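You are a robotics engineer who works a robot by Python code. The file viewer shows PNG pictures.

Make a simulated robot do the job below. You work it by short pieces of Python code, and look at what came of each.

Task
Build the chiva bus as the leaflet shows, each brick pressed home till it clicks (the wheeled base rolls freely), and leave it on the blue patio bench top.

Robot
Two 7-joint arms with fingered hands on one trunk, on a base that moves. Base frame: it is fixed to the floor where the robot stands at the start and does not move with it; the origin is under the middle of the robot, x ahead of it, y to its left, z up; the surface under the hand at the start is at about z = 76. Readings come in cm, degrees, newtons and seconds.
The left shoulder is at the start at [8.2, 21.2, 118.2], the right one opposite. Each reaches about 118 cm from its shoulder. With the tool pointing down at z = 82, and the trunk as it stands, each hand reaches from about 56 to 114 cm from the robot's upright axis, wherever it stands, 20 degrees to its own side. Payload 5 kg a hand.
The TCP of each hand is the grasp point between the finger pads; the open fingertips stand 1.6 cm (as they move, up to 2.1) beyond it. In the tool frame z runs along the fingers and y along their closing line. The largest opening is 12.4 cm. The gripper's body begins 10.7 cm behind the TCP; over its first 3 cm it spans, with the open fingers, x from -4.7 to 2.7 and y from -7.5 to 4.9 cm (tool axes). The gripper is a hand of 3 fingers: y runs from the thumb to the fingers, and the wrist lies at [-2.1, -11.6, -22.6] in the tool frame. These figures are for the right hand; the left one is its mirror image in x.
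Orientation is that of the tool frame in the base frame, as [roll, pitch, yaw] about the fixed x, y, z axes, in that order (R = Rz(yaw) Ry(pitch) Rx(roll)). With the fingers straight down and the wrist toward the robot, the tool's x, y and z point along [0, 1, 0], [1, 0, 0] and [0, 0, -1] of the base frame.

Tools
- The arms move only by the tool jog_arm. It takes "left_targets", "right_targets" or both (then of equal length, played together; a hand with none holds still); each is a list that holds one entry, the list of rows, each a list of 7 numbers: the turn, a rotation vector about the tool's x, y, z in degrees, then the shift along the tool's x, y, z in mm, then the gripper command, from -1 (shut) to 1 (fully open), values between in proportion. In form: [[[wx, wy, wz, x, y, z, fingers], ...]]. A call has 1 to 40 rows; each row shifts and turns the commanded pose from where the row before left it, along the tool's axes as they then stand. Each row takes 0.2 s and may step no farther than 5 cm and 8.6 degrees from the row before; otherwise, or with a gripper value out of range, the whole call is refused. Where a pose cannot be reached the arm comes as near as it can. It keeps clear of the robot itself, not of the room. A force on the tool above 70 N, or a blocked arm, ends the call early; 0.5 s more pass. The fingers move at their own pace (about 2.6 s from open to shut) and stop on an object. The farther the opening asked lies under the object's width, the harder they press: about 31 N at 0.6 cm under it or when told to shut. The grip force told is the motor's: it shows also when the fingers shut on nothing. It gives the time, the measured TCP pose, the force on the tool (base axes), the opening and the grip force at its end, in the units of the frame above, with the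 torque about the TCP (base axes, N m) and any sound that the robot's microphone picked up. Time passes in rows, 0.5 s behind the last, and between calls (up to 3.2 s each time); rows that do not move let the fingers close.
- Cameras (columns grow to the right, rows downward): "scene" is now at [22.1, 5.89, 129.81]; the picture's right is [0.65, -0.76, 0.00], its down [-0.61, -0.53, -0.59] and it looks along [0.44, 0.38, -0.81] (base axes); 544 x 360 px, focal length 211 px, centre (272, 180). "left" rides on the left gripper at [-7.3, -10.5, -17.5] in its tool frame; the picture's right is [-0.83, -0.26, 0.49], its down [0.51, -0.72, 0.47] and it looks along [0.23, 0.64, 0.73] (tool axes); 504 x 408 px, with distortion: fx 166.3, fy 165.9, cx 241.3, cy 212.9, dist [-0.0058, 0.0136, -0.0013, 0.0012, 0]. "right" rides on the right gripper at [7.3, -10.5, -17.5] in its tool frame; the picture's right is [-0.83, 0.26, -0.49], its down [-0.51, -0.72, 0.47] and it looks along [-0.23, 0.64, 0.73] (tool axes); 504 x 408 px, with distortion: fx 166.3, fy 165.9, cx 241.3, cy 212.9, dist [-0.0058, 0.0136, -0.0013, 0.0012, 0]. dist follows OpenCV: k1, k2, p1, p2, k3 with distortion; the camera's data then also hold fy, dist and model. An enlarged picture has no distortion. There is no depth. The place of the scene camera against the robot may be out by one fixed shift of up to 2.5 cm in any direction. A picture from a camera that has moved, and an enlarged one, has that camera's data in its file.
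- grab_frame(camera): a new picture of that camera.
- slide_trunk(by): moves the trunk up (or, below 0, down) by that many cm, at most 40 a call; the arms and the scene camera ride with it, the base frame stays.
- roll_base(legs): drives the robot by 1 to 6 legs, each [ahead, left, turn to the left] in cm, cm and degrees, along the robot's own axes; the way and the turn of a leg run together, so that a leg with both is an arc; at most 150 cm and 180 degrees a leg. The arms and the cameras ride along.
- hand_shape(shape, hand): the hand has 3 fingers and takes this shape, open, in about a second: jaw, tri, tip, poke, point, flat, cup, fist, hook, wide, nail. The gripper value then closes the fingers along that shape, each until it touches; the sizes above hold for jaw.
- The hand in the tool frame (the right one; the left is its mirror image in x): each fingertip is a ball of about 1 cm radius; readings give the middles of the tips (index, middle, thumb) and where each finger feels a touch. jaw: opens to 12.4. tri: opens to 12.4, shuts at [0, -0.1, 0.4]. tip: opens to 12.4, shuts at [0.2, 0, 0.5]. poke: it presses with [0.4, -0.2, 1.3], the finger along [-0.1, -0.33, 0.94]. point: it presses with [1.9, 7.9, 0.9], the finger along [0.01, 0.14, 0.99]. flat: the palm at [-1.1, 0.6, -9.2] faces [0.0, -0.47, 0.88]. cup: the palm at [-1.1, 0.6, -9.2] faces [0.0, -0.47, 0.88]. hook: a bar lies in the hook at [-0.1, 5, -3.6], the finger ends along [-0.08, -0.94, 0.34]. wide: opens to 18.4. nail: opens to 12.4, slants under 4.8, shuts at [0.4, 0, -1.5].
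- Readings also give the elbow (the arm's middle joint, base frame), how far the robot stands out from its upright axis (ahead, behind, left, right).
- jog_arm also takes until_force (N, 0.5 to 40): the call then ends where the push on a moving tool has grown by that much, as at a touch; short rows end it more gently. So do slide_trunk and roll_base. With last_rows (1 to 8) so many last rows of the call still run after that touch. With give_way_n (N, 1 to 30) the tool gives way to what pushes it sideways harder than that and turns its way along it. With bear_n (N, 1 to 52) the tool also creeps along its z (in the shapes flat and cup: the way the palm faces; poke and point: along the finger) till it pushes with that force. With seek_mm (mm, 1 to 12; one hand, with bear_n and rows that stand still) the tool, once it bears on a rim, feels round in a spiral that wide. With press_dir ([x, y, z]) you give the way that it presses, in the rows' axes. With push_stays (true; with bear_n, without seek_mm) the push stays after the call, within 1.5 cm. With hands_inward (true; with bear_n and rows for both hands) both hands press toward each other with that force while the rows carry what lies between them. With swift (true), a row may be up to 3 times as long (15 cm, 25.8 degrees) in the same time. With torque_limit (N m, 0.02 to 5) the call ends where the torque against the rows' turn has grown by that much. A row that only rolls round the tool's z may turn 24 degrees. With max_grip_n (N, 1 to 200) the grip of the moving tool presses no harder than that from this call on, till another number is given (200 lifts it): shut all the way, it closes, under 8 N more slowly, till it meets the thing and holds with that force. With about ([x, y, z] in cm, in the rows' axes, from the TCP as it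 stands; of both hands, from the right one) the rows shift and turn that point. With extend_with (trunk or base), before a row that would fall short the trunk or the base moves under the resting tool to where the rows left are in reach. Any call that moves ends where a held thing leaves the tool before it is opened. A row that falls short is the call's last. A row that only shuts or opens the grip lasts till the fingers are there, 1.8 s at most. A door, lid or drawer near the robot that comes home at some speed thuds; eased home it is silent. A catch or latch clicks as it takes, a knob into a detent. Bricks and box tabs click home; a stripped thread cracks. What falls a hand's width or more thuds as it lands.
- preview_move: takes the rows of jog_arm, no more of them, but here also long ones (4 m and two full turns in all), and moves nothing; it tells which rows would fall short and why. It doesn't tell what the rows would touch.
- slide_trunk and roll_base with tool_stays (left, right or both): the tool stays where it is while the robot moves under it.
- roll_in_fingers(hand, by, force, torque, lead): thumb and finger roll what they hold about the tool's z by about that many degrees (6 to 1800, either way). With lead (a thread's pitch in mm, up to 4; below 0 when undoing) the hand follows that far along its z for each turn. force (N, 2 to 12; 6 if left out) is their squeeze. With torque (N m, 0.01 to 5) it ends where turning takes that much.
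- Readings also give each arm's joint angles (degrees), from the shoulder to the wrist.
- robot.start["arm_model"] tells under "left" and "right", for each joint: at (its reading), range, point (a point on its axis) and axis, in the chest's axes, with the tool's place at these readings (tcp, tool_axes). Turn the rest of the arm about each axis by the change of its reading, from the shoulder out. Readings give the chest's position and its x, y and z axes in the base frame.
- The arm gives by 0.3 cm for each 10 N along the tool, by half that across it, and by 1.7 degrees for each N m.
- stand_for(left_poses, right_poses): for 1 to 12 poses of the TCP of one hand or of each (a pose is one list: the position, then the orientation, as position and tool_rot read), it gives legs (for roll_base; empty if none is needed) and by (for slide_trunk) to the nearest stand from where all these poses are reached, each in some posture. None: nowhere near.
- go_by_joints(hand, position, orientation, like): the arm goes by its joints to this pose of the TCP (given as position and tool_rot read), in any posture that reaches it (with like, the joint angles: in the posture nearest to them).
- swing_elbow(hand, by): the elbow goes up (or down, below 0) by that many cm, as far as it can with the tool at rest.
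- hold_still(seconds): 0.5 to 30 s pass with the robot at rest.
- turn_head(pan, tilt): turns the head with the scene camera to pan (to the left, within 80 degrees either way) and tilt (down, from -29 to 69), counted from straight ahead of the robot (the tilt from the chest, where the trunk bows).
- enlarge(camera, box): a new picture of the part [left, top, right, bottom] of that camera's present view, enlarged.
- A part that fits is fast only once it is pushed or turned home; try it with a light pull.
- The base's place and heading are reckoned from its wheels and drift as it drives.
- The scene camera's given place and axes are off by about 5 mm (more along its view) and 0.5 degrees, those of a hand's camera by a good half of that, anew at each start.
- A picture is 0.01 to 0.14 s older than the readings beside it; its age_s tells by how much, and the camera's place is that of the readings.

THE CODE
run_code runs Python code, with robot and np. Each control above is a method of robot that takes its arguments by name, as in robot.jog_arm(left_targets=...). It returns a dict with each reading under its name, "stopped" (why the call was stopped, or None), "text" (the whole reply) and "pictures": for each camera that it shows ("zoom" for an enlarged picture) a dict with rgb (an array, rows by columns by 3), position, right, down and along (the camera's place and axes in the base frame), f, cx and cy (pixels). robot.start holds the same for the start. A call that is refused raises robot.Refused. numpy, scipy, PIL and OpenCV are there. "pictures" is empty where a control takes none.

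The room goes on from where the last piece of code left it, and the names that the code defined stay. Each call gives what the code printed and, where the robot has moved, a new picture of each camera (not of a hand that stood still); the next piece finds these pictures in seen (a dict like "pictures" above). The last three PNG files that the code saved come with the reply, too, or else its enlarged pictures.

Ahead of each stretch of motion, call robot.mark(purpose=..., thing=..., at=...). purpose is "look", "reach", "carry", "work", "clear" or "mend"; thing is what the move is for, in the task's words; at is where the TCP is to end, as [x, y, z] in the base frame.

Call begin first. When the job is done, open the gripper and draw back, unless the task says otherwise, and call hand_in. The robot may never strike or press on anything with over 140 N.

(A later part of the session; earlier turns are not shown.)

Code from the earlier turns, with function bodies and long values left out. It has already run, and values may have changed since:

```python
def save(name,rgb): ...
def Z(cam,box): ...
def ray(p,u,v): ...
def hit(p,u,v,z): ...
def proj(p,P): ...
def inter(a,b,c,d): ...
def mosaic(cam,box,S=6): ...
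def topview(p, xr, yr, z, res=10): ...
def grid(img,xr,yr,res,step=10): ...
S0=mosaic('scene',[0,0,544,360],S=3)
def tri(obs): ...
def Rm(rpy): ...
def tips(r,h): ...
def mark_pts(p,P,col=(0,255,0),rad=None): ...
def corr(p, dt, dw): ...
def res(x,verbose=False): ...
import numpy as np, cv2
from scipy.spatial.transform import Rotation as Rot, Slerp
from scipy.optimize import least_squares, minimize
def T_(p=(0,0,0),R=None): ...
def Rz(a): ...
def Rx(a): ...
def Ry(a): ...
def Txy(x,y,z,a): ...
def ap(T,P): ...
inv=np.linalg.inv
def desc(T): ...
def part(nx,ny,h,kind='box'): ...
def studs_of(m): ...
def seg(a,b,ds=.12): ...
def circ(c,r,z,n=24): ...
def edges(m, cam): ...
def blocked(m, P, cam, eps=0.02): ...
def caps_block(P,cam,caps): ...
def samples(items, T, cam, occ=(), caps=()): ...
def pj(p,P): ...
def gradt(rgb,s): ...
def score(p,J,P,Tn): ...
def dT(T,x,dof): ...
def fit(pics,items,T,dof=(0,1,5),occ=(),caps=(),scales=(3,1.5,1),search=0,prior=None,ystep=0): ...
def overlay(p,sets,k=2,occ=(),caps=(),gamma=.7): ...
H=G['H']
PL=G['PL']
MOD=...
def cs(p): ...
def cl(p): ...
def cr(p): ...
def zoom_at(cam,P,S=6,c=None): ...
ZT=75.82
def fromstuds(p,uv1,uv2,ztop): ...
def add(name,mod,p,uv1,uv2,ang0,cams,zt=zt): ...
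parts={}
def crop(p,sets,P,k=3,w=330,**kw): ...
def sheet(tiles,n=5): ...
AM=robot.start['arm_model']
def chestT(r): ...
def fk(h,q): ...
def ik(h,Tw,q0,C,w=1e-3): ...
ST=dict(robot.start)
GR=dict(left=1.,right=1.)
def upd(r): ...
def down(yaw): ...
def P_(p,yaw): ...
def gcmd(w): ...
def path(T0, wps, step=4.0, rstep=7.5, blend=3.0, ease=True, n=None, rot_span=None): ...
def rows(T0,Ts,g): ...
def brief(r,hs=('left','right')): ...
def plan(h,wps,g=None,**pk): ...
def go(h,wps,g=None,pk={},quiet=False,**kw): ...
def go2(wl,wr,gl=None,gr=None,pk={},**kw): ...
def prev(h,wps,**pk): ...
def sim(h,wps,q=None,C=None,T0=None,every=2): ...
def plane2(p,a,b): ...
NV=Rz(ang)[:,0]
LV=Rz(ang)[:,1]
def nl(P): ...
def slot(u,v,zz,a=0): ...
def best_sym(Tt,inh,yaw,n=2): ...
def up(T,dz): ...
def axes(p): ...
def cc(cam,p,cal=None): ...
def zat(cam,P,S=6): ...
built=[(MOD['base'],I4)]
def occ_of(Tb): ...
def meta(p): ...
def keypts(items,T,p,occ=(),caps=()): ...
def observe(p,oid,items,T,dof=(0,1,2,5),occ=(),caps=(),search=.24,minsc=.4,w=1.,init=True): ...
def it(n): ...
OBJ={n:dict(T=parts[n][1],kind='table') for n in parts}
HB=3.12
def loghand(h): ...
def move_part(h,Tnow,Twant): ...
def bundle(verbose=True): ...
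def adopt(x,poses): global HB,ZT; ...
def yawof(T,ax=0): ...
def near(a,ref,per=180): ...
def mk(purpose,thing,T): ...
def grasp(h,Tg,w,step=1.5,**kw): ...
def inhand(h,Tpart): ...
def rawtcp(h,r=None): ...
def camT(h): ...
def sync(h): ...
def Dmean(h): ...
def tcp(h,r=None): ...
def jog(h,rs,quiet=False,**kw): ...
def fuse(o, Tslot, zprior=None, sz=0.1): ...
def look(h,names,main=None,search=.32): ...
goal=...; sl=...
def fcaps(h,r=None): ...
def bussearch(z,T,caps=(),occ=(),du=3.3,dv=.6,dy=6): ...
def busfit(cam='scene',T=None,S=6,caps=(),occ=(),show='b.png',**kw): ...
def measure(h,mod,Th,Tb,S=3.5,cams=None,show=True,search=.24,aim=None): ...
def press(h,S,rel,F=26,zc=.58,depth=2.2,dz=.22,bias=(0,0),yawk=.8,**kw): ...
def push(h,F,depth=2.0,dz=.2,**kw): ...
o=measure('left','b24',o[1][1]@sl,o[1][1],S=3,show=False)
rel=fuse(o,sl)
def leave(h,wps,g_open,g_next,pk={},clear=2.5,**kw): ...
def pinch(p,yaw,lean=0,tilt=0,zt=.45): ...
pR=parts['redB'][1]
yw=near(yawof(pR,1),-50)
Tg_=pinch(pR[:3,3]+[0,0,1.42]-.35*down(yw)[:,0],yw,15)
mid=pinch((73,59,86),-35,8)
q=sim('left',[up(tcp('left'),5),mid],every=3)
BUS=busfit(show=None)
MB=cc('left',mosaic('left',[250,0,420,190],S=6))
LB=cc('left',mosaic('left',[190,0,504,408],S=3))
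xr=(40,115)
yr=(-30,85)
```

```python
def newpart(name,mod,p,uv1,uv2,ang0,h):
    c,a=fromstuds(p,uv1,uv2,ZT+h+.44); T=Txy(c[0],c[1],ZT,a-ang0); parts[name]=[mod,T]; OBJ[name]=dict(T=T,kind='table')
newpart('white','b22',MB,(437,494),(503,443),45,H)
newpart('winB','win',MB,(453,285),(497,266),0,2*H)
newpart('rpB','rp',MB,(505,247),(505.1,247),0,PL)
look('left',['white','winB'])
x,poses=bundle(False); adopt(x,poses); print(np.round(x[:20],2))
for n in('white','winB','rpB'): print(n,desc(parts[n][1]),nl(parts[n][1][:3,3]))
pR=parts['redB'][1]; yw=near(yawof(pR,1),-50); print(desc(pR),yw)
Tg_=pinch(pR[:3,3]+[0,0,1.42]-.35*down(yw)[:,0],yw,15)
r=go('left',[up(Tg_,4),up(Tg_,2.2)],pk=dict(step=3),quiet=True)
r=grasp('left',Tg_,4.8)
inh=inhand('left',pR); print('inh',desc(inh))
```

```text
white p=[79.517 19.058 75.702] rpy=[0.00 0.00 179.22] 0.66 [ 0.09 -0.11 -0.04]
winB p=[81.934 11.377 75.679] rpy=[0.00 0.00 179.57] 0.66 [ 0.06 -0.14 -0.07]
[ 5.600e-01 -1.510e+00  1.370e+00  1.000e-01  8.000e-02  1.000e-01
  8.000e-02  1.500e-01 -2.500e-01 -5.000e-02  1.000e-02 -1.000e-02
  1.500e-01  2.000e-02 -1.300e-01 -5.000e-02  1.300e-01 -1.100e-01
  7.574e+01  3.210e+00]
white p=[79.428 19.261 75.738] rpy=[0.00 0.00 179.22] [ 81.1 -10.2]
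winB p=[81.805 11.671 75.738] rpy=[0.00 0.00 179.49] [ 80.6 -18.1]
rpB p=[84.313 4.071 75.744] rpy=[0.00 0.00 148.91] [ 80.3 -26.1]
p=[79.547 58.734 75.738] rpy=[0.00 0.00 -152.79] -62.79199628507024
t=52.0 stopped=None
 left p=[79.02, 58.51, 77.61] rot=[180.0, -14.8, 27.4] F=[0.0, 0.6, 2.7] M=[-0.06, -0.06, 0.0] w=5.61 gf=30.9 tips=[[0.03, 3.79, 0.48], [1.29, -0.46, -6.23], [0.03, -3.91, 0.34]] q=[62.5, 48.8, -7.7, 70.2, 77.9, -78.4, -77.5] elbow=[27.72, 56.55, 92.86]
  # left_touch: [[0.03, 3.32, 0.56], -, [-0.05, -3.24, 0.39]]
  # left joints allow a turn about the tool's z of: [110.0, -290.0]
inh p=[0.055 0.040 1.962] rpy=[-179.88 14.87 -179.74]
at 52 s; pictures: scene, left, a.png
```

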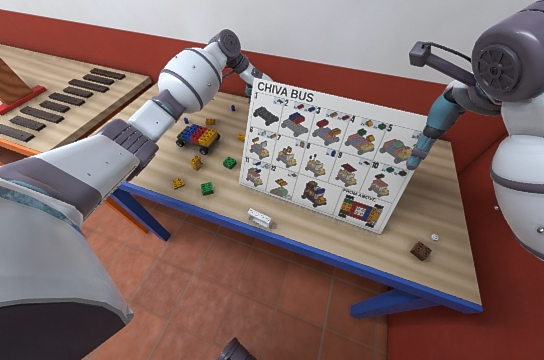

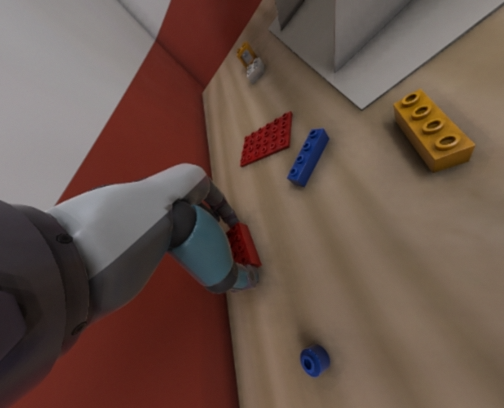

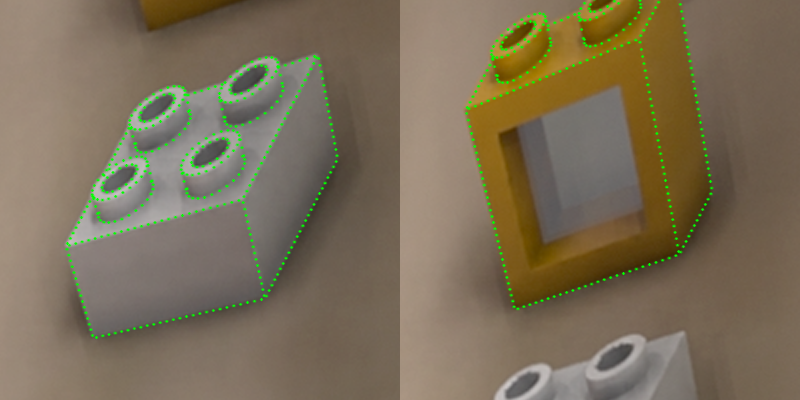

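```python
def carry(h,name,thing,sl,yaw,offv,n=2,lift=7,over=3.8,hov=.8,via=(),S=3):
    global goal,o,rel
    Tt=best_sym(BUS@sl,inh,yaw,n); goal=Tt@inv(inh); off=T_(BUS[:3,:3]@np.array([*offv,0.]))
    mk('carry',thing,goal)
    T0=tcp(h); T1=up(T0,lift)
    r=go(h,([T1] if lift else [])+list(via)+[up(off@goal,over),up(off@goal,hov)],pk=dict(step=3.5,blend=1.3))
    o=measure(h,parts[name][0],tcp(h)@inh,BUS,S=S,search=.32)
    rel=fuse(o,sl,(tcp(h)@inh)[2,3]-(ZT+HB+sl[2,3]))
sl=slot(1,2,0)
carry('left','redB','red 2x4 brick',sl,18,(-.35,0))
```

```text
t=55.9 stopped=None
 left p=[47.91, 67.77, 81.56] rot=[-179.8, -15.1, 108.2] F=[-0.4, -0.4, 0.9] M=[-0.02, 0.02, -0.02] w=5.39 gf=31.7 tips=[[-0.13, 3.83, 0.59], [1.28, -0.26, -7.06], [-0.15, -3.88, 0.4]] q=[8.5, 42.8, 39.8, 121.3, 33.1, -82.5, 6.4] elbow=[-1.87, 55.53, 86.4]
  # left_touch: [[-0.11, 3.18, 0.49], -, [-0.06, -3.19, 0.39]]
  # left joints allow a turn about the tool's z of: [210.0, -250.0]
left held p=[47.921 68.214 79.349] rpy=[-0.08 0.23 -72.48] 0.57 | bus p=[49.401 63.292 78.932] rpy=[0.00 0.00 -72.00] 0.73
scene held p=[47.835 68.011 79.600] rpy=[-0.08 0.23 -72.23] 0.64 | bus p=[49.411 63.309 78.955] rpy=[0.00 0.00 -71.89] 0.76
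  rel left [-0.338  0.113  0.417] -0.48
  rel scene [-0.159 -0.037  0.645] -0.33
  fused [-0.214  0.004  0.583] -0.45 z prior 0.66
at 56 s; pictures: scene, left, left_m.png, scene_m.png
```

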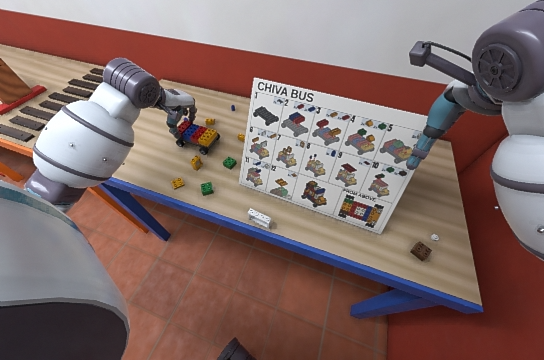

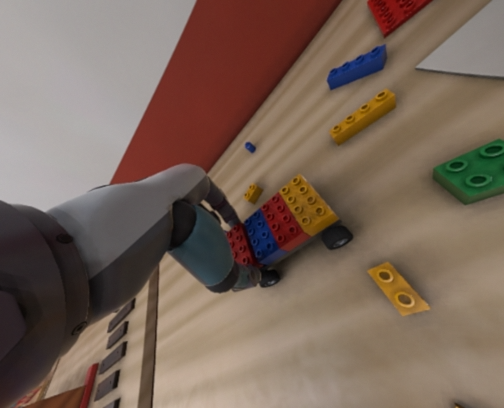

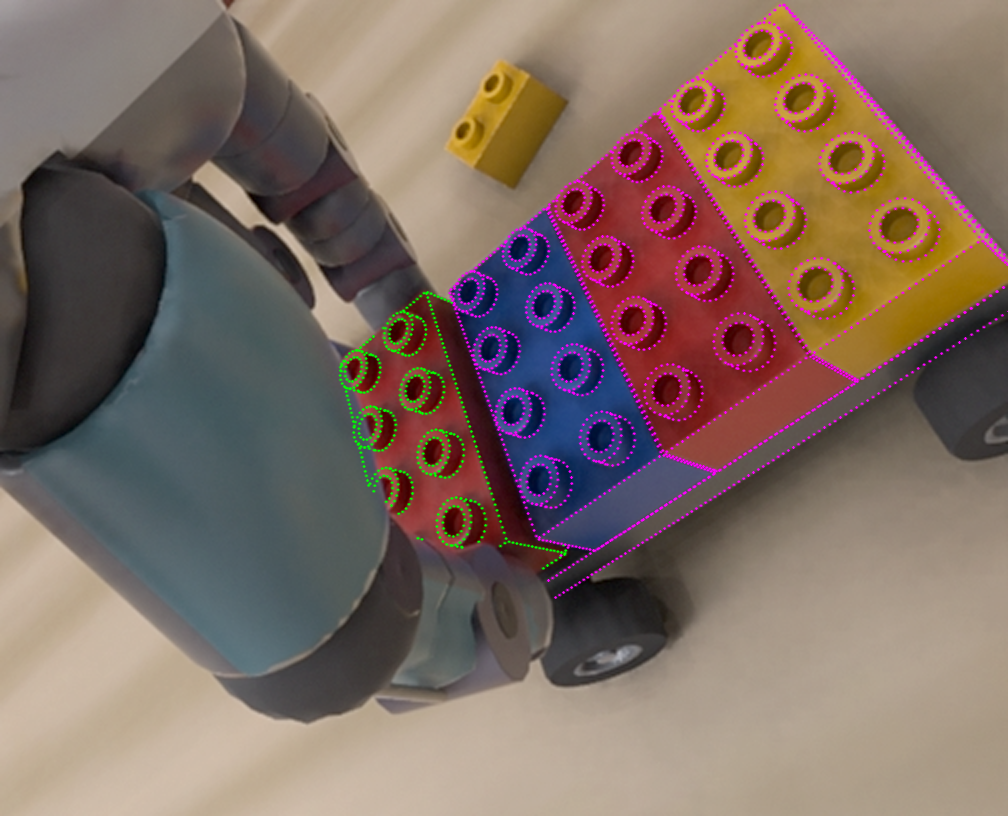

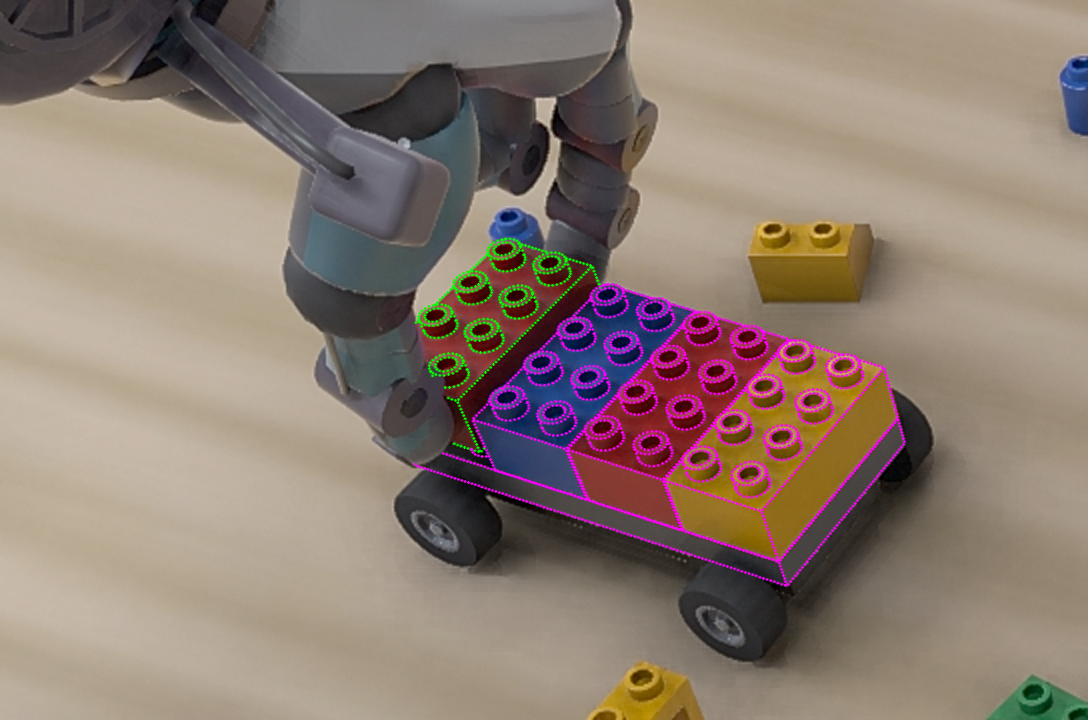

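```python
def work(h,name,thing,sl,F,S=3,show=False,**kw):
    global o,rel
    mk('work',thing,goal)
    r=press(h,o[0][1]@sl,rel,F=F,**kw)
    o=measure(h,parts[name][0],o[-1][1]@sl@Txy(0,0,0,near(yawof(inv(o[0][1]@sl)@o[0][0]),0,360)//45*0+90*round(yawof(inv(o[0][1]@sl)@o[0][0])/90)),o[-1][1],S=S,show=show); rel=fuse(o,sl)
    return r
r=work('left','redB','red 2x4 brick',sl,33,depth=2.8,show=True)
```

```text
t=59.6 stopped=stopped in row 14 (left hand): the force on the tool changed by as much as was asked; the commanded pose now lies on the row's line, as far along as the tool got
 left p=[48.34, 67.38, 80.67] rot=[179.5, -15.4, 109.1] F=[-0.3, -0.1, 7.4] M=[0.06, -0.08, -0.03] w=5.39 gf=31.4 tips=[[-0.01, 3.68, 0.58], [1.28, -0.26, -7.06], [0.05, -4.1, 0.27]] q=[8.6, 42.1, 38.6, 121.3, 31.2, -81.7, 7.4] elbow=[-2.21, 54.74, 85.7]
  # left_touch: [[-0.11, 3.13, 0.52], -, [0.12, -3.24, 0.27]]
  # left joints allow a turn about the tool's z of: [210.0, -250.0]
  # heard: click
  # stopped in row 14 (left hand): the force on the tool changed by as much as was asked; the commanded pose now lies on the row's line, as far along as the tool got
left held p=[48.095 67.930 78.849] rpy=[0.00 0.00 -72.97] 0.57 | bus p=[49.497 63.267 78.923] rpy=[0.00 0.00 -72.61] 0.73
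scene held p=[48.021 67.909 78.955] rpy=[0.00 0.00 -72.63] 0.65 | bus p=[49.464 63.303 78.955] rpy=[0.00 0.00 -72.44] 0.77
  rel left [-0.069  0.056 -0.074] -0.36
  rel scene [-0.026  0.014  0.   ] -0.19
  fused [-0.048  0.037 -0.042] -0.32 z prior None
at 60 s; pictures: scene, left, left_m.png, scene_m.png
```

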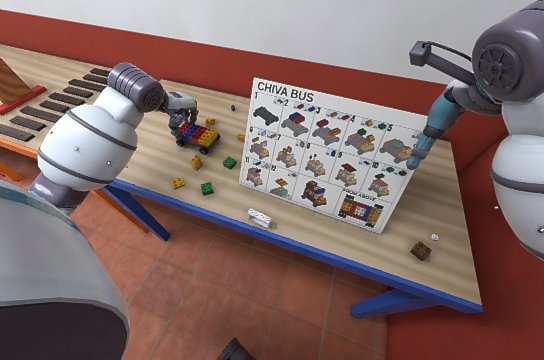

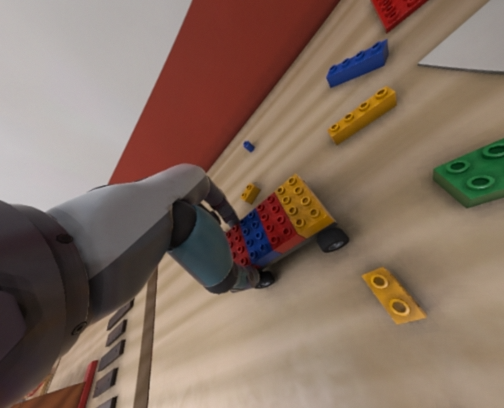

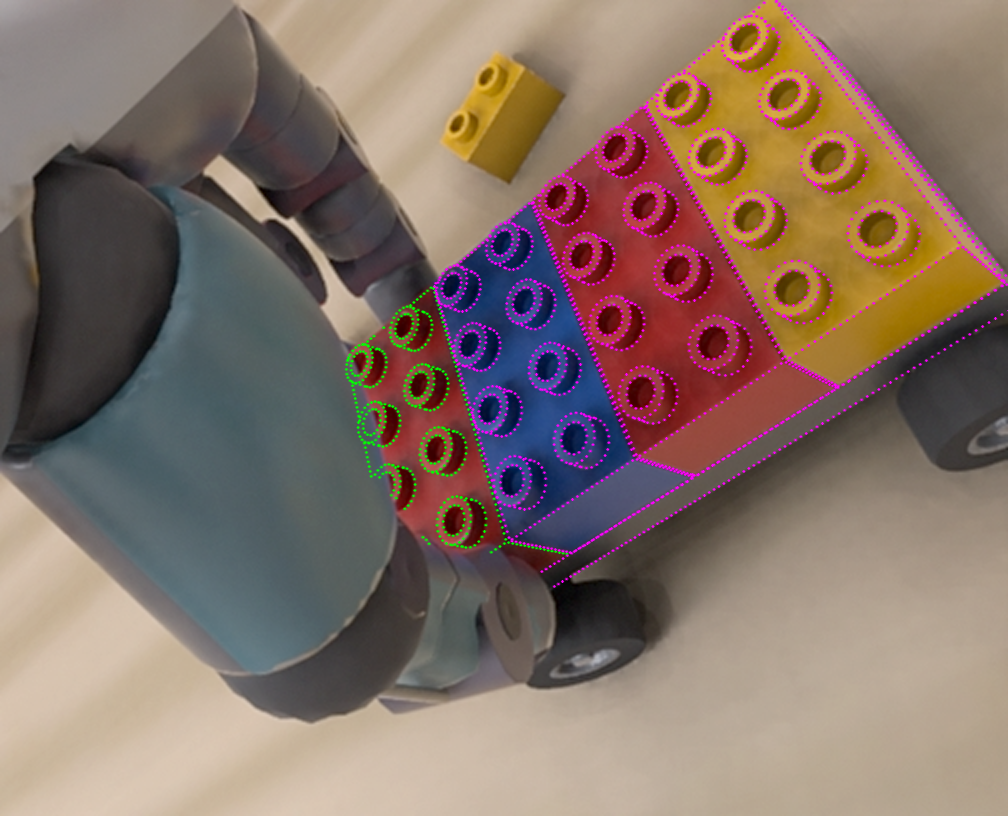

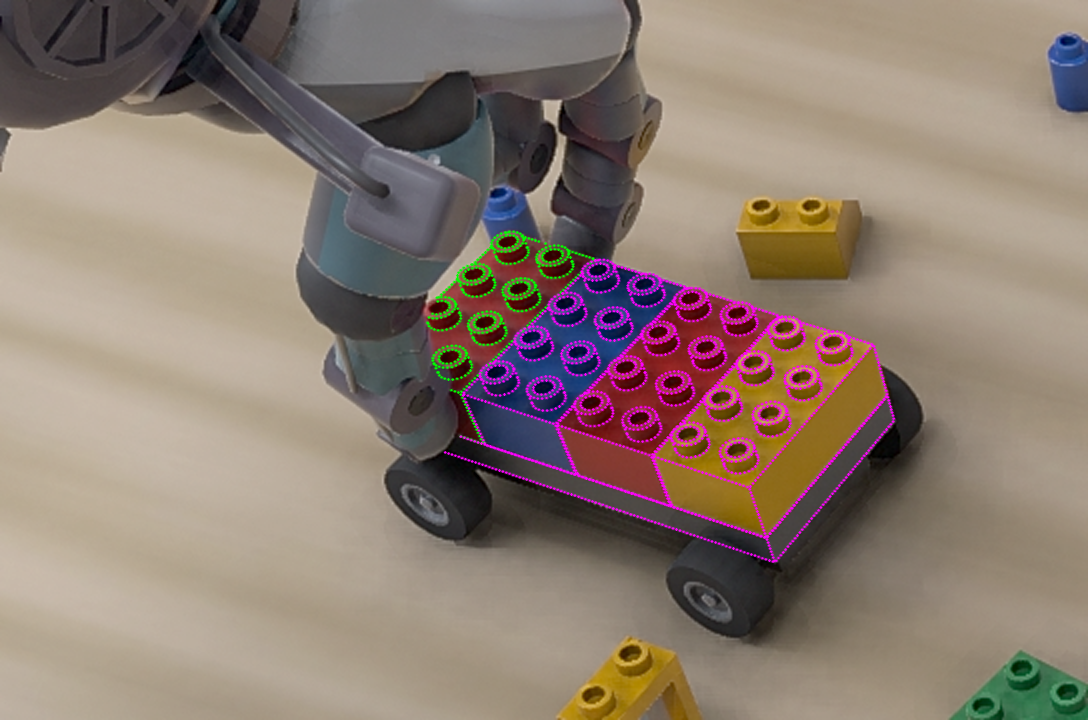

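```python
built.append((MOD['b24'],sl)); BUS=o[1][1]
pS=parts['slope'][1]; print(desc(pS))
for lean in(0,-15):
    Tg_=pinch(ap(pS,[-.55,0,1.57]),yawof(pS)+90,lean)
    wps=[up(tcp('left'),5),up(Tg_,7),Tg_]
    sim('left',wps,every=6); prev('left',wps)
```

```text
p=[59.287 68.829 75.738] rpy=[0.00 0.00 41.35]
0 [48.2 67.4 82.7] e=0.00 [  9.  43.  40. 122.  32. -84.   8.] elbow [-2. 56. 86.] wrist [ 38.  60. 105.]
6 [51.8 67.7 85.4] e=0.00 [  25.   45.   27.  119.   11. -104.   41.] elbow [ 8. 56. 85.] wrist [ 46.  56. 107.]
12 [56.  68.2 85. ] e=0.00 [  44.   73.  -14.  106.   38. -115.  109.] elbow [ 15.  67. 105.] wrist [ 58.  55. 107.]
18 [58.9 68.5 78.9] e=0.00 [  89.   75.  -70.   90.   61. -110.  145.] elbow [ 22.  66. 111.] wrist [ 65.  58. 101.]
19 [58.9 68.5 77.8] e=0.00 [  91.   74.  -75.   90.   62. -108.  146.] elbow [ 23.  66. 111.] wrist [ 65.  58. 100.]
every row is in reach
left fingertips at the last pose, as now bent (base frame): [[56.3, 71.3, 76.8], [58.0, 67.5, 84.4], [61.2, 65.4, 77.0]]
0 [48.2 67.4 82.7] e=0.00 [  9.  43.  40. 122.  33. -84.   8.] elbow [-2. 56. 86.] wrist [ 38.  60. 105.]
6 [51.8 67.7 85.4] e=0.00 [ 24.  40.  30. 122.   9. -99.  39.] elbow [ 7. 53. 82.] wrist [ 44.  56. 106.]
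12 [56.  68.1 85. ] e=0.00 [  47.   21.   28.  113.  -29. -110.   55.] elbow [23. 40. 77.] wrist [ 54.  53. 106.]
18 [58.8 68.4 78.9] e=0.00 [ 63.   1.  43. 100. -58. -99.  72.] elbow [35. 25. 79.] wrist [ 61.  54. 100.]
19 [58.8 68.4 77.7] e=0.00 [ 62.   1.  43.  99. -58. -98.  73.] elbow [35. 25. 79.] wrist [61. 54. 99.]
every row is in reach
left fingertips at the last pose, as now bent (base frame): [[56.3, 71.3, 76.8], [56.5, 66.2, 83.9], [61.2, 65.3, 77.0]]
at 60 s; pictures: scene
```

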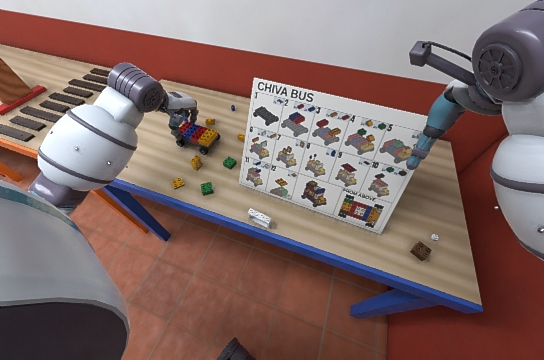

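```python
r=robot.preview_move(left_targets=[plan('left',wps)]); print([k for k in r.keys()]); 
S1=cc('scene',mosaic('scene',[0,0,544,360],S=3))
def spheres(h,q,C,w=6):
    T,pts,axs=fk(h,q); T=C@T; pts=ap(C,pts); axs=axs@C[:3,:3].T; s=1 if h=='left' else -1
    sh,el,wr=pts[1],pts[3],pts[5]; out=[]
    for t in (.3,.5,.7,.85): out.append((sh+(el-sh)*t,7.,'ua'))
    out.append((el,7.,'el'))
    d=(el-wr)/np.linalg.norm(el-wr)
    for t,r_ in((6,4.5),(12,6.),(19,9.8),(27,6.5),(35,6.)): out.append((wr+d*t,r_,'fa'))
    out+=[(wr+axs[5]*2.5,5.,'wr'),(wr-axs[5]*2.5,5.,'wr')]
    for p,r_ in(((2.1*s,-8.3,-18.2),3.8),((2*s,-5,-14),3.8),((1*s,-1.5,-11),4),((.5*s,2,-8.5),3),((0,-5,-8),2.5),((-7.3*s,-11.3,-18.5),2.6),((-3.5*s,-10,-18.5),1.8)): out.append((ap(T,p),r_,'hand'))
    return out,T,pts
img=S1['rgb'].copy()
for h in('left','right'):
    sp,T,pts=spheres(h,ST[h+'_joint angles'],chestT(ST))
    for c,r_,k in sp:
        d=c-S1['position']; D=np.linalg.norm(d); d/=D
        if D<r_*1.05: continue
        a=np.cross(d,[0,0,1]); a/=np.linalg.norm(a); b=np.cross(d,a); t=np.linspace(0,6.283,60)
        Pp=c-d*r_*r_/D+(r_*np.sqrt(1-(r_/D)**2))*(np.outer(np.cos(t),a)+np.outer(np.sin(t),b))
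        if ((Pp-S1['position'])@S1['along']).min()<2: continue
        cv2.polylines(img,[pj(S1,Pp).astype(np.int32)],False,(0,255,0),1)
save('a.png',img)
```

```text
['stopped', 'text', 'every row is in reach', 'left fingertips at the last pose, as now bent (base frame)', 'pictures']
at 60 s; pictures: scene, a.png
```

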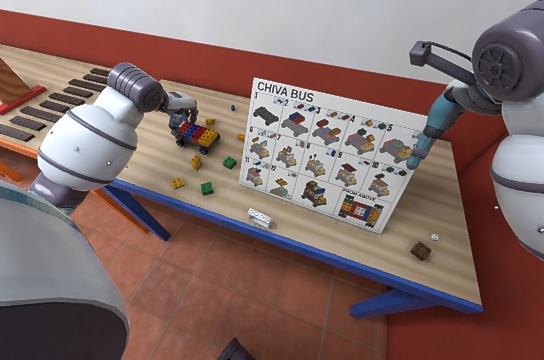

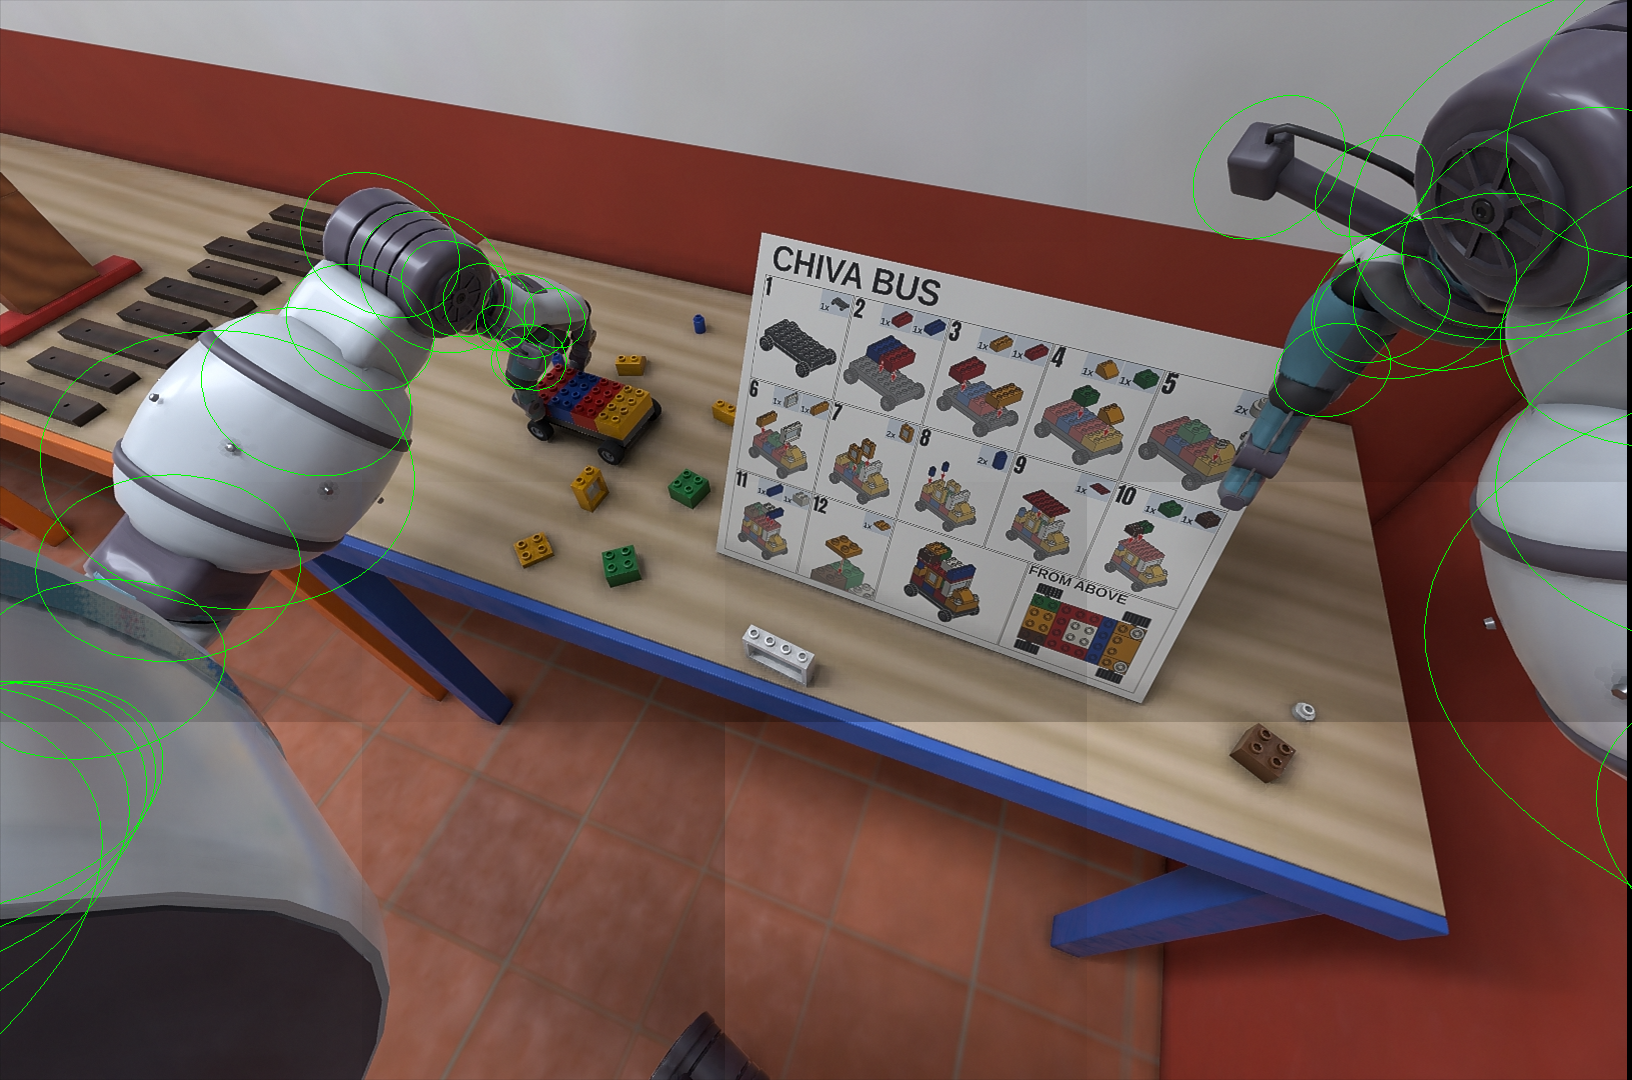

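```python
print('right wall',[nl(hit(cs(S0),u,v,0)) for u,v in((1163,880),(1163,1075))], 'legs',[nl(hit(cs(S0),u,v,0)) for u,v in((505,722),(1060,945))])
n1,d1=plane2(cs(S0),(1378,522),(1520,410)); 
for zz in(60,80,100): print('corner',nl(np.linalg.solve([n1,NV,[0,0,1]],[d1,101,zz])))
lib4=r'''
ENV=dict(W=np.eye(4))  # true world -> present base frame drift
LEAF=np.array([[45.7,38.8,75.8],[58.8,-1.2,75.8],[73.1,3.4,102.6],[59.9,43.5,102.6]])
def fkfast(h,q):
    m=AMN[h]; R=np.eye(3); t=np.zeros(3); pts=np.zeros((7,3)); axs=np.zeros((7,3)); d=np.radians(np.asarray(q)-m['at'])
    for i in range(7):
        p=m['point'][i]; K=m['K'][i]; pts[i]=R@p+t; axs[i]=R@m['axis'][i]
        Ri=np.eye(3)+np.sin(d[i])*K+(1-np.cos(d[i]))*m['K2'][i]; t=t+R@(p-Ri@p); R=R@Ri
    return T_(R@m['tcp']+t,R@m['ta']),pts,axs
AMN={}
for h_ in('left','right'):
    m=AM[h_]; a=np.array(m['axis']); a/=np.linalg.norm(a,axis=1)[:,None]
    K=np.array([[[0,-v[2],v[1]],[v[2],0,-v[0]],[-v[1],v[0],0]] for v in a])
    AMN[h_]=dict(at=np.array(m['at']),point=np.array(m['point']),axis=a,K=K,K2=K@K,tcp=np.array(m['tcp']),ta=np.array(m['tool_axes']).T)
fk=fkfast
HS=np.array([[2.1,-8.3,-18.2,3.4],[2,-5,-14,3.5],[1,-1.5,-11,3.6],[.5,2,-8.5,2.8],[0,-4.5,-8,2.3],[0,-4.2,-4,1.6],[0,3.5,-4,1.5],[-7.3,-11,-18.2,2.0],[-3.5,-10,-18.5,1.6]])
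SN=['ua']*4+['el']+['fa']*5+['wr']*2+['hand']*7+['cam']*2
def spheres(h,q,C):
    T,pts,axs=fk(h,q); T=C@T; pts=ap(C,pts); a6=C[:3,:3]@axs[5]; s=1 if h=='left' else -1
    sh,el,wr=pts[1],pts[3],pts[5]; d=(el-wr)/np.linalg.norm(el-wr)
    c=np.vstack([sh+np.outer([.3,.5,.7,.85,1],el-sh),wr+np.outer([5,10,17.5,27,35],d),wr+np.outer([2.3,-2.3],a6),ap(T,HS[:,:3]*[s,1,1])])
    return c,np.r_[[7,7,6.5,6.5,6.5],[4.5,5.5,8.7,5.8,5.8],[4.4,4.4],HS[:,3]],T,pts
def envd(c,r):
    c=ap(inv(ENV['W']),c); n=c@NV; l=c@LV; z=c[:,2]
    e1=LEAF[1]-LEAF[0]; e2=LEAF[3]-LEAF[0]; a=np.clip((c-LEAF[0])@e1/(e1@e1),0,1); b=np.clip((c-LEAF[0])@e2/(e2@e2),0,1)
    dl=np.linalg.norm(c-LEAF[0]-np.outer(a,e1)-np.outer(b,e2),axis=1)-.3
    dt=np.hypot(np.maximum(45.3-n,0),np.maximum(z-79,0)); dt[14:19]+=3
    return np.array([dl,101-n,l+WR,dt])-r
WR=45.5
EN=['leaflet','back wall','right wall','bench']
def clear(h,q,C):
    c,r,T,pts=spheres(h,q,C); d=envd(c,r); i,j=np.unravel_index(d.argmin(),d.shape); return d.min(),EN[i]+'/'+SN[j]
def ikc(h,Tw,q0,C,want=8,w=1e-3,wc=.05):
    Tc=inv(C)@Tw; lo,hi=np.array(AM[h]['range']).T
    def f(q):
        c,r,T,pts=spheres(h,q,C)
        return np.r_[T[:3,3]-Tw[:3,3],Rot.from_matrix(T[:3,:3]@Tw[:3,:3].T).as_rotvec()*30,w*(q-q0),.01*np.maximum(0,15-np.minimum(q-lo,hi-q)),wc*np.maximum(0,want-envd(c,r)).ravel()]
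    s=least_squares(f,np.clip(q0,lo+.01,hi-.01),bounds=(lo,hi),max_nfev=60)
    q,e,pts=ik(h,Tw,s.x,C); return q,e,pts
def sim(h,wps,q=None,C=None,T0=None,every=3,pk={}):
    q=np.array(ST[h+'_joint angles'] if q is None else q,float); C=chestT(ST) if C is None else C
    Ts=path(tcp(h) if T0 is None else T0,wps,**pk); worst=(99,)
    for i,T in enumerate(Ts):
        q,e,pts=ik(h,T,q,C); cl_=clear(h,q,C); worst=min(worst,(cl_[0],cl_[1],i))
        if i%every==0 or i==len(Ts)-1: print(i,np.round(T[:3,3],1),'e=%.2f'%e,np.round(q),'elbow',np.round(pts[3]),'clear %.1f %s'%cl_)
    print('worst',worst); return q
'''
open('movelib4.py','w').write(lib4); exec(lib4)
def standC(n,l,hd,cx=0,cz=137.5,pitch=5):
    p=NV*n+LV*l; return Txy(p[0],p[1],0,hd)@T_((cx,0,cz),Ry(pitch))
seeds={'right':[[90,75,70,90,-60,-90,-100],[80,20,-40,90,30,-90,50],[90,60,60,60,-60,-60,0],[60,40,0,70,0,-60,0],[100,70,90,80,100,70,100]],
       'left':[[90,75,-70,90,60,-100,140],[60,50,0,70,70,-80,-70],[20,40,30,110,45,-80,0]]}
def best(h,Ts,C):
    out=[]
    for tag,T in Ts:
        for s_ in seeds[h]:
            q,e,pts=ikc(h,T,np.array(s_,float),C)
            if e<.05: out.append((round(clear(h,q,C)[0],1),clear(h,q,C)[1],tag,np.round(q).astype(int).tolist(),nl(pts[3]).tolist(),round(pts[3][2])))
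    out.sort(key=lambda t:-t[0]); return out
import time; t0=time.time()
for st_ in[(0,0,0),(15,0,20),(15,20,20),(20,30,20)]:
    C=standC(*st_); print(st_)
    for n,yws in(('white',[89.2]),('winB',[89.5]),('rpB',[60,90])):
        Ts=[((y,le),pinch(parts[n][1][:3,3]+[0,0,1.5 if n!='winB' else 3.2],y,le)) for y in yws for le in(0,15,25)]
        b=best('right',Ts,C); print('  ',n,b[:1],[x_[:3] for x_ in b if x_[2][1]==0][:1])
print(time.time()-t0)
```

```text
right wall [array([ 63.5, -55.6]), array([ 34.9, -56.7])] legs [array([47.2, 75. ]), array([ 46.9, -39.3])]
corner [101.  -56.2]
corner [101. -57.]
corner [101.  -57.8]
(0, 0, 0)
   white [(np.float64(-3.9), 'leaflet/fa', (89.2, 0), [67, -17, -18, 7, 49, -61, -86], [38.6, -21.0], 119)] [(np.float64(-3.9), 'leaflet/fa', (89.2, 0))]
   winB [(np.float64(1.9), 'leaflet/cam', (89.5, 0), [75, -3, -107, 22, 138, -54, -84], [37.9, -30.5], 120)] [(np.float64(1.9), 'leaflet/cam', (89.5, 0))]
   rpB [(np.float64(2.8), 'leaflet/cam', (60, 0), [87, -23, 143, 45, -80, -46, -105], [41.4, -20.5], 128)] [(np.float64(2.8), 'leaflet/cam', (60, 0))]
(15, 0, 20)
   white [(np.float64(2.1), 'leaflet/fa', (89.2, 15), [92, -22, 142, 74, -77, -71, -127], [61.9, -5.8], 133)] [(np.float64(-3.3), 'leaflet/fa', (89.2, 0))]
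   winB [(np.float64(3.6), 'leaflet/fa', (89.5, 15), [94, -17, 140, 75, -81, -75, -130], [63.3, -10.3], 133)] [(np.float64(1.9), 'leaflet/cam', (89.5, 0))]
   rpB [(np.float64(3.3), 'right wall/wr', (90, 0), [94, -14, 140, 83, -71, -71, -152], [63.8, -12.6], 134)] [(np.float64(3.3), 'right wall/wr', (90, 0))]
(15, 20, 20)
   white [(np.float64(1.7), 'leaflet/fa', (89.2, 15), [89, -6, 137, 66, -85, -79, -131], [64.1, 0.5], 130)] [(np.float64(1.4), 'leaflet/cam', (89.2, 0))]
   winB [(np.float64(3.4), 'leaflet/fa', (89.5, 25), [76, 43, -113, 50, 152, -67, -81], [50.9, -32.1], 124)] [(np.float64(1.9), 'leaflet/cam', (89.5, 0))]
   rpB [(np.float64(2.8), 'leaflet/cam', (60, 0), [18, 32, 2, 80, 59, -71, -51], [29.1, -27.0], 99)] [(np.float64(2.8), 'leaflet/cam', (60, 0))]
(20, 30, 20)
   white [(np.float64(2.7), 'leaflet/fa', (89.2, 15), [89, 2, 136, 68, -88, -82, -138], [68.8, 4.2], 129)] [(np.float64(1.4), 'leaflet/cam', (89.2, 0))]
   winB [(np.float64(3.2), 'leaflet/fa', (89.5, 15), [88, 9, 136, 61, -93, -85, -137], [67.7, -2.2], 129)] [(np.float64(1.9), 'leaflet/cam', (89.5, 0))]
   rpB [(np.float64(2.8), 'leaflet/cam', (60, 0), [13, 47, -4, 76, 77, -63, -56], [29.6, -26.1], 105)] [(np.float64(2.8), 'leaflet/cam', (60, 0))]
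78.42293357849121
at 60 s; pictures: none, as the robot has not moved
```

```python
WR=56.
seeds['right']=[[80,60,-70,70,100,-70,-60],[50,40,-20,70,70,-70,-60]]
t0=time.time()
for st_ in[(0,0,0,6.3,119.15,31.2),(12,0,10,6.3,119.15,31.2),(15,15,10,6.3,119.15,31.2),(18,5,10),(20,20,10)]:
    C=standC(*st_); print(st_)
    for n,yws,les in(('white',[89.2],(15,25)),('winB',[89.5],(10,20)),('rpB',[70,90],(0,))):
        Ts=[((y,le),pinch(parts[n][1][:3,3]+[0,0,1.5 if n!='winB' else 3.2],y,le)) for y in yws for le in les]
        b=best('right',Ts,C); seen_=set()
        for x_ in b:
            if x_[2] not in seen_: seen_.add(x_[2]); print('  ',n,*x_)
print(time.time()-t0)
```

```text
(0, 0, 0, 6.3, 119.15, 31.2)
   white -1.5 leaflet/fa (89.2, 15) [109, 4, -93, 50, 122, -64, -51] [43.7, -39.4] 108
   white -2.7 leaflet/fa (89.2, 25) [108, -3, -92, 33, 128, -76, -55] [45.3, -33.7] 107
   winB 4.4 leaflet/fa (89.5, 20) [110, 7, -93, 43, 127, -73, -56] [43.1, -41.4] 108
   winB 4.3 leaflet/cam (89.5, 10) [98, 10, -65, 57, 94, -76, -49] [39.5, -43.3] 100
   rpB 4.1 bench/hand (70, 0) [79, 11, -35, 74, 56, -80, -37] [32.1, -42.2] 88
   rpB 4.1 bench/hand (90, 0) [83, 9, -36, 65, 66, -86, -58] [34.9, -41.6] 91
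(12, 0, 10, 6.3, 119.15, 31.2)
   white 3.3 leaflet/fa (89.2, 25) [82, 24, -53, 81, 91, -82, -28] [48.6, -45.3] 92
   white 1.9 leaflet/fa (89.2, 15) [80, 25, -52, 88, 83, -79, -28] [47.0, -46.5] 91
   winB 2.9 bench/el (89.5, 20) [76, 25, -38, 85, 83, -92, -33] [45.0, -46.2] 88
   winB 2.0 bench/el (89.5, 10) [73, 26, -36, 92, 76, -88, -34] [43.1, -46.9] 87
   rpB 1.5 bench/el (90, 0) [64, 25, -22, 97, 66, -93, -47] [38.2, -45.9] 83
   rpB 0.6 bench/fa (70, 0) [59, 26, -20, 104, 55, -87, -28] [35.5, -45.9] 81
(15, 15, 10, 6.3, 119.15, 31.2)
   white 1.2 leaflet/fa (89.2, 25) [95, 42, -75, 82, 114, -72, -41] [47.3, -42.7] 102
   white 0.3 leaflet/fa (89.2, 15) [92, 45, -71, 90, 105, -68, -40] [44.9, -44.0] 102
   winB 5.0 leaflet/fa (89.5, 20) [81, 42, -48, 83, 100, -86, -43] [42.6, -42.6] 96
   winB 4.3 leaflet/cam (89.5, 10) [76, 44, -43, 91, 92, -82, -44] [40.0, -43.3] 94
   rpB 4.1 bench/hand (70, 0) [59, 44, -21, 99, 73, -78, -36] [32.1, -42.6] 88
   rpB 4.1 bench/hand (90, 0) [65, 43, -25, 92, 82, -86, -56] [35.4, -42.3] 90
(18, 5, 10)
   white 2.7 leaflet/fa (89.2, 15) [85, 25, -126, 72, 151, -35, -70] [55.5, -41.6] 128
   white 2.2 leaflet/fa (89.2, 25) [80, 23, -119, 62, 151, -49, -67] [55.4, -39.9] 124
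   winB 5.0 leaflet/fa (89.5, 20) [50, 30, -56, 67, 94, -74, -53] [43.4, -42.8] 108
   winB 4.3 leaflet/cam (89.5, 10) [44, 31, -48, 76, 83, -71, -53] [39.7, -43.3] 106
   rpB 4.1 bench/hand (70, 0) [27, 30, -26, 86, 60, -67, -44] [30.3, -41.6] 99
   rpB 4.1 bench/hand (90, 0) [32, 29, -28, 79, 70, -76, -65] [34.0, -41.6] 101
(20, 20, 10)
   white 0.5 leaflet/fa (89.2, 15) [85, 35, -126, 69, 154, -44, -81] [52.3, -33.4] 128
   white -0.4 leaflet/fa (89.2, 25) [80, 32, -121, 58, 154, -58, -78] [53.4, -31.0] 125
   winB 4.4 leaflet/fa (89.5, 20) [81, 38, -118, 60, 150, -59, -82] [50.0, -35.1] 126
   winB 4.3 leaflet/cam (89.5, 10) [85, 42, -123, 70, 149, -45, -85] [48.2, -37.5] 129
   rpB 4.1 bench/hand (70, 0) [50, 54, -68, 78, 100, -44, -55] [33.4, -41.5] 117
   rpB 4.1 bench/hand (90, 0) [55, 50, -71, 70, 110, -57, -80] [37.1, -40.1] 117
10.641488790512085
at 60 s; pictures: none, as the robot has not moved
```

```python
seeds['left']=[[80,60,-70,70,100,-70,-60],[60,50,0,70,70,-80,-70],[100,40,-90,70,150,-70,-70]]
LOW=(6.3,119.15,31.2)
def show(h,C,n,yws,les,zc=1.5,P=None):
    P=parts[n][1][:3,3]+[0,0,zc] if P is None else P
    b=best(h,[((y,le),pinch(P,y,le)) for y in yws for le in les],C); seen_=set()
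    if not b: print('  ',h,n,'none')
    for x_ in b:
        if x_[2] not in seen_: seen_.add(x_[2]); print('  ',h,n,*x_)
for st_ in[(8,40,10,*LOW),(18,45,5,*LOW),(22,50,0,*LOW),(22,40,5),(26,50,0)]:
    C=standC(*st_); print(st_)
    show('left',C,'white',[-90.8],(0,-15)); show('left',C,'roof',[-96.4],(0,10),1.)
```

```text
(8, 40, 10, 6.3, 119.15, 31.2)
   left white -3.9 leaflet/fa (-90.8, 0) [114, -21, -121, 21, 151, -59, -75] [58.2, 31.4] 111
   left roof 3.5 bench/hand (-96.4, 10) [102, 14, -79, 65, 100, -61, -68] [65.4, 58.9] 103
   left roof 1.8 back wall/wr (-96.4, 0) [116, 8, -108, 54, 136, -58, -78] [67.2, 53.4] 113
(18, 45, 5, 6.3, 119.15, 31.2)
   left white 2.0 leaflet/fa (-90.8, 0) [122, -12, -123, 50, 149, -41, -61] [72.2, 37.9] 117
   left white 0.1 leaflet/fa (-90.8, -15) [112, -22, -116, 20, 150, -67, -63] [66.7, 31.8] 110
   left roof 3.5 bench/hand (-96.4, 10) [91, 18, -68, 83, 81, -65, -51] [74.1, 63.4] 96
   left roof 1.1 back wall/wr (-96.4, 0) [87, 11, -56, 74, 79, -79, -53] [72.1, 58.5] 93
(22, 50, 0, 6.3, 119.15, 31.2)
   left white 3.4 leaflet/fa (-90.8, 0) [121, -10, -120, 52, 141, -39, -52] [76.3, 39.5] 116
   left white 2.4 back wall/wr (-90.8, -15) [114, -18, -115, 28, 148, -61, -58] [71.9, 34.8] 111
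   left roof 3.5 bench/hand (-96.4, 10) [87, 18, -63, 87, 73, -67, -45] [78.0, 64.4] 93
   left roof 1.0 back wall/wr (-96.4, 0) [85, 14, -56, 79, 77, -77, -46] [76.9, 60.7] 92
(22, 40, 5)
   left white 0.4 leaflet/fa (-90.8, 0) [76, -17, -125, 27, 150, -44, -78] [65.3, 32.3] 121
   left roof 3.5 bench/hand (-96.4, 10) [61, 18, -81, 68, 91, -49, -68] [70.4, 60.1] 112
   left roof 1.7 back wall/wr (-96.4, 0) [46, 4, -40, 58, 63, -78, -74] [62.0, 51.4] 103
(26, 50, 0)
   left white none
   left roof 3.5 bench/hand (-96.4, 10) [56, 13, -72, 66, 78, -51, -61] [73.1, 62.3] 108
   left roof 1.5 back wall/wr (-96.4, 0) [45, -2, -36, 56, 55, -76, -70] [64.8, 54.0] 103
at 60 s; pictures: none, as the robot has not moved
```

```python
mk('clear','red 2x4 brick',up(tcp('left'),6))
r=leave('left',[up(tcp('left'),6)],gcmd(7.8),gcmd(6.5),clear=3)
mk('reach','yellow slope brick',tcp('left'))
r=upd(robot.slide_trunk(by=16,tool_stays='left')); sync('left'); sync('right'); brief(r)
print(ST['chest position'],ST['chest axes'],ST['trunk travel left (down, up)'],ST['stands out'],ST['head pan, tilt'],ST['robot x, y, heading'])
```

```text
t=62.4 stopped=None
 left p=[48.02, 67.5, 86.69] rot=[179.9, -15.2, 108.5] F=[0.2, 0.2, -0.7] M=[0.0, 0.01, -0.01] w=6.08 gf=0.0 tips=[[0.0, 3.85, 0.58], [1.28, -0.42, -5.69], [0.06, -4.06, 0.37]] q=[10.1, 46.0, 42.5, 123.4, 36.2, -88.0, 7.6] elbow=[-0.31, 57.41, 87.92]
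  # left joints allow a turn about the tool's z of: [120.0, -60.0]
t=65.5 stopped=None
 left p=[48.0, 67.5, 86.58] rot=[-179.9, -15.3, 108.5] F=[-0.3, 0.0, -0.1] M=[-0.01, -0.03, -0.02] w=6.39 gf=0.1 tips=[[0.06, 4.15, 0.48], [1.28, -0.42, -5.69], [-0.02, -4.31, 0.4]] q=[-0.9, 35.3, 28.2, 109.4, 22.1, -73.0, 2.7] elbow=[-3.2, 49.96, 97.8]
 right p=[69.25, 3.67, 114.71] rot=[-179.8, 0.3, 90.0] F=[-0.9, -0.8, 0.0] M=[-0.02, 0.01, 0.04] w=12.38 gf=0.1 tips=[[0.89, 7.07, 0.4], [-1.59, 7.08, 0.44], [0.01, -7.25, 0.24]] q=[65.1, 11.2, -41.0, 108.6, 19.6, -112.1, 46.2] elbow=[41.83, -28.3, 108.74]
[0.67, 0.01, 135.82] [[0.9745, 0.0001, -0.2242], [-0.0001, 1.0, 0.0], [0.2242, 0.0, 0.9745]] [-53.7, 2.7] [78.8, 26.0, 71.3, 36.4] [40.8, 54.0] [-0.17, -0.39, -0.2]
at 65 s; pictures: scene, right, left
```

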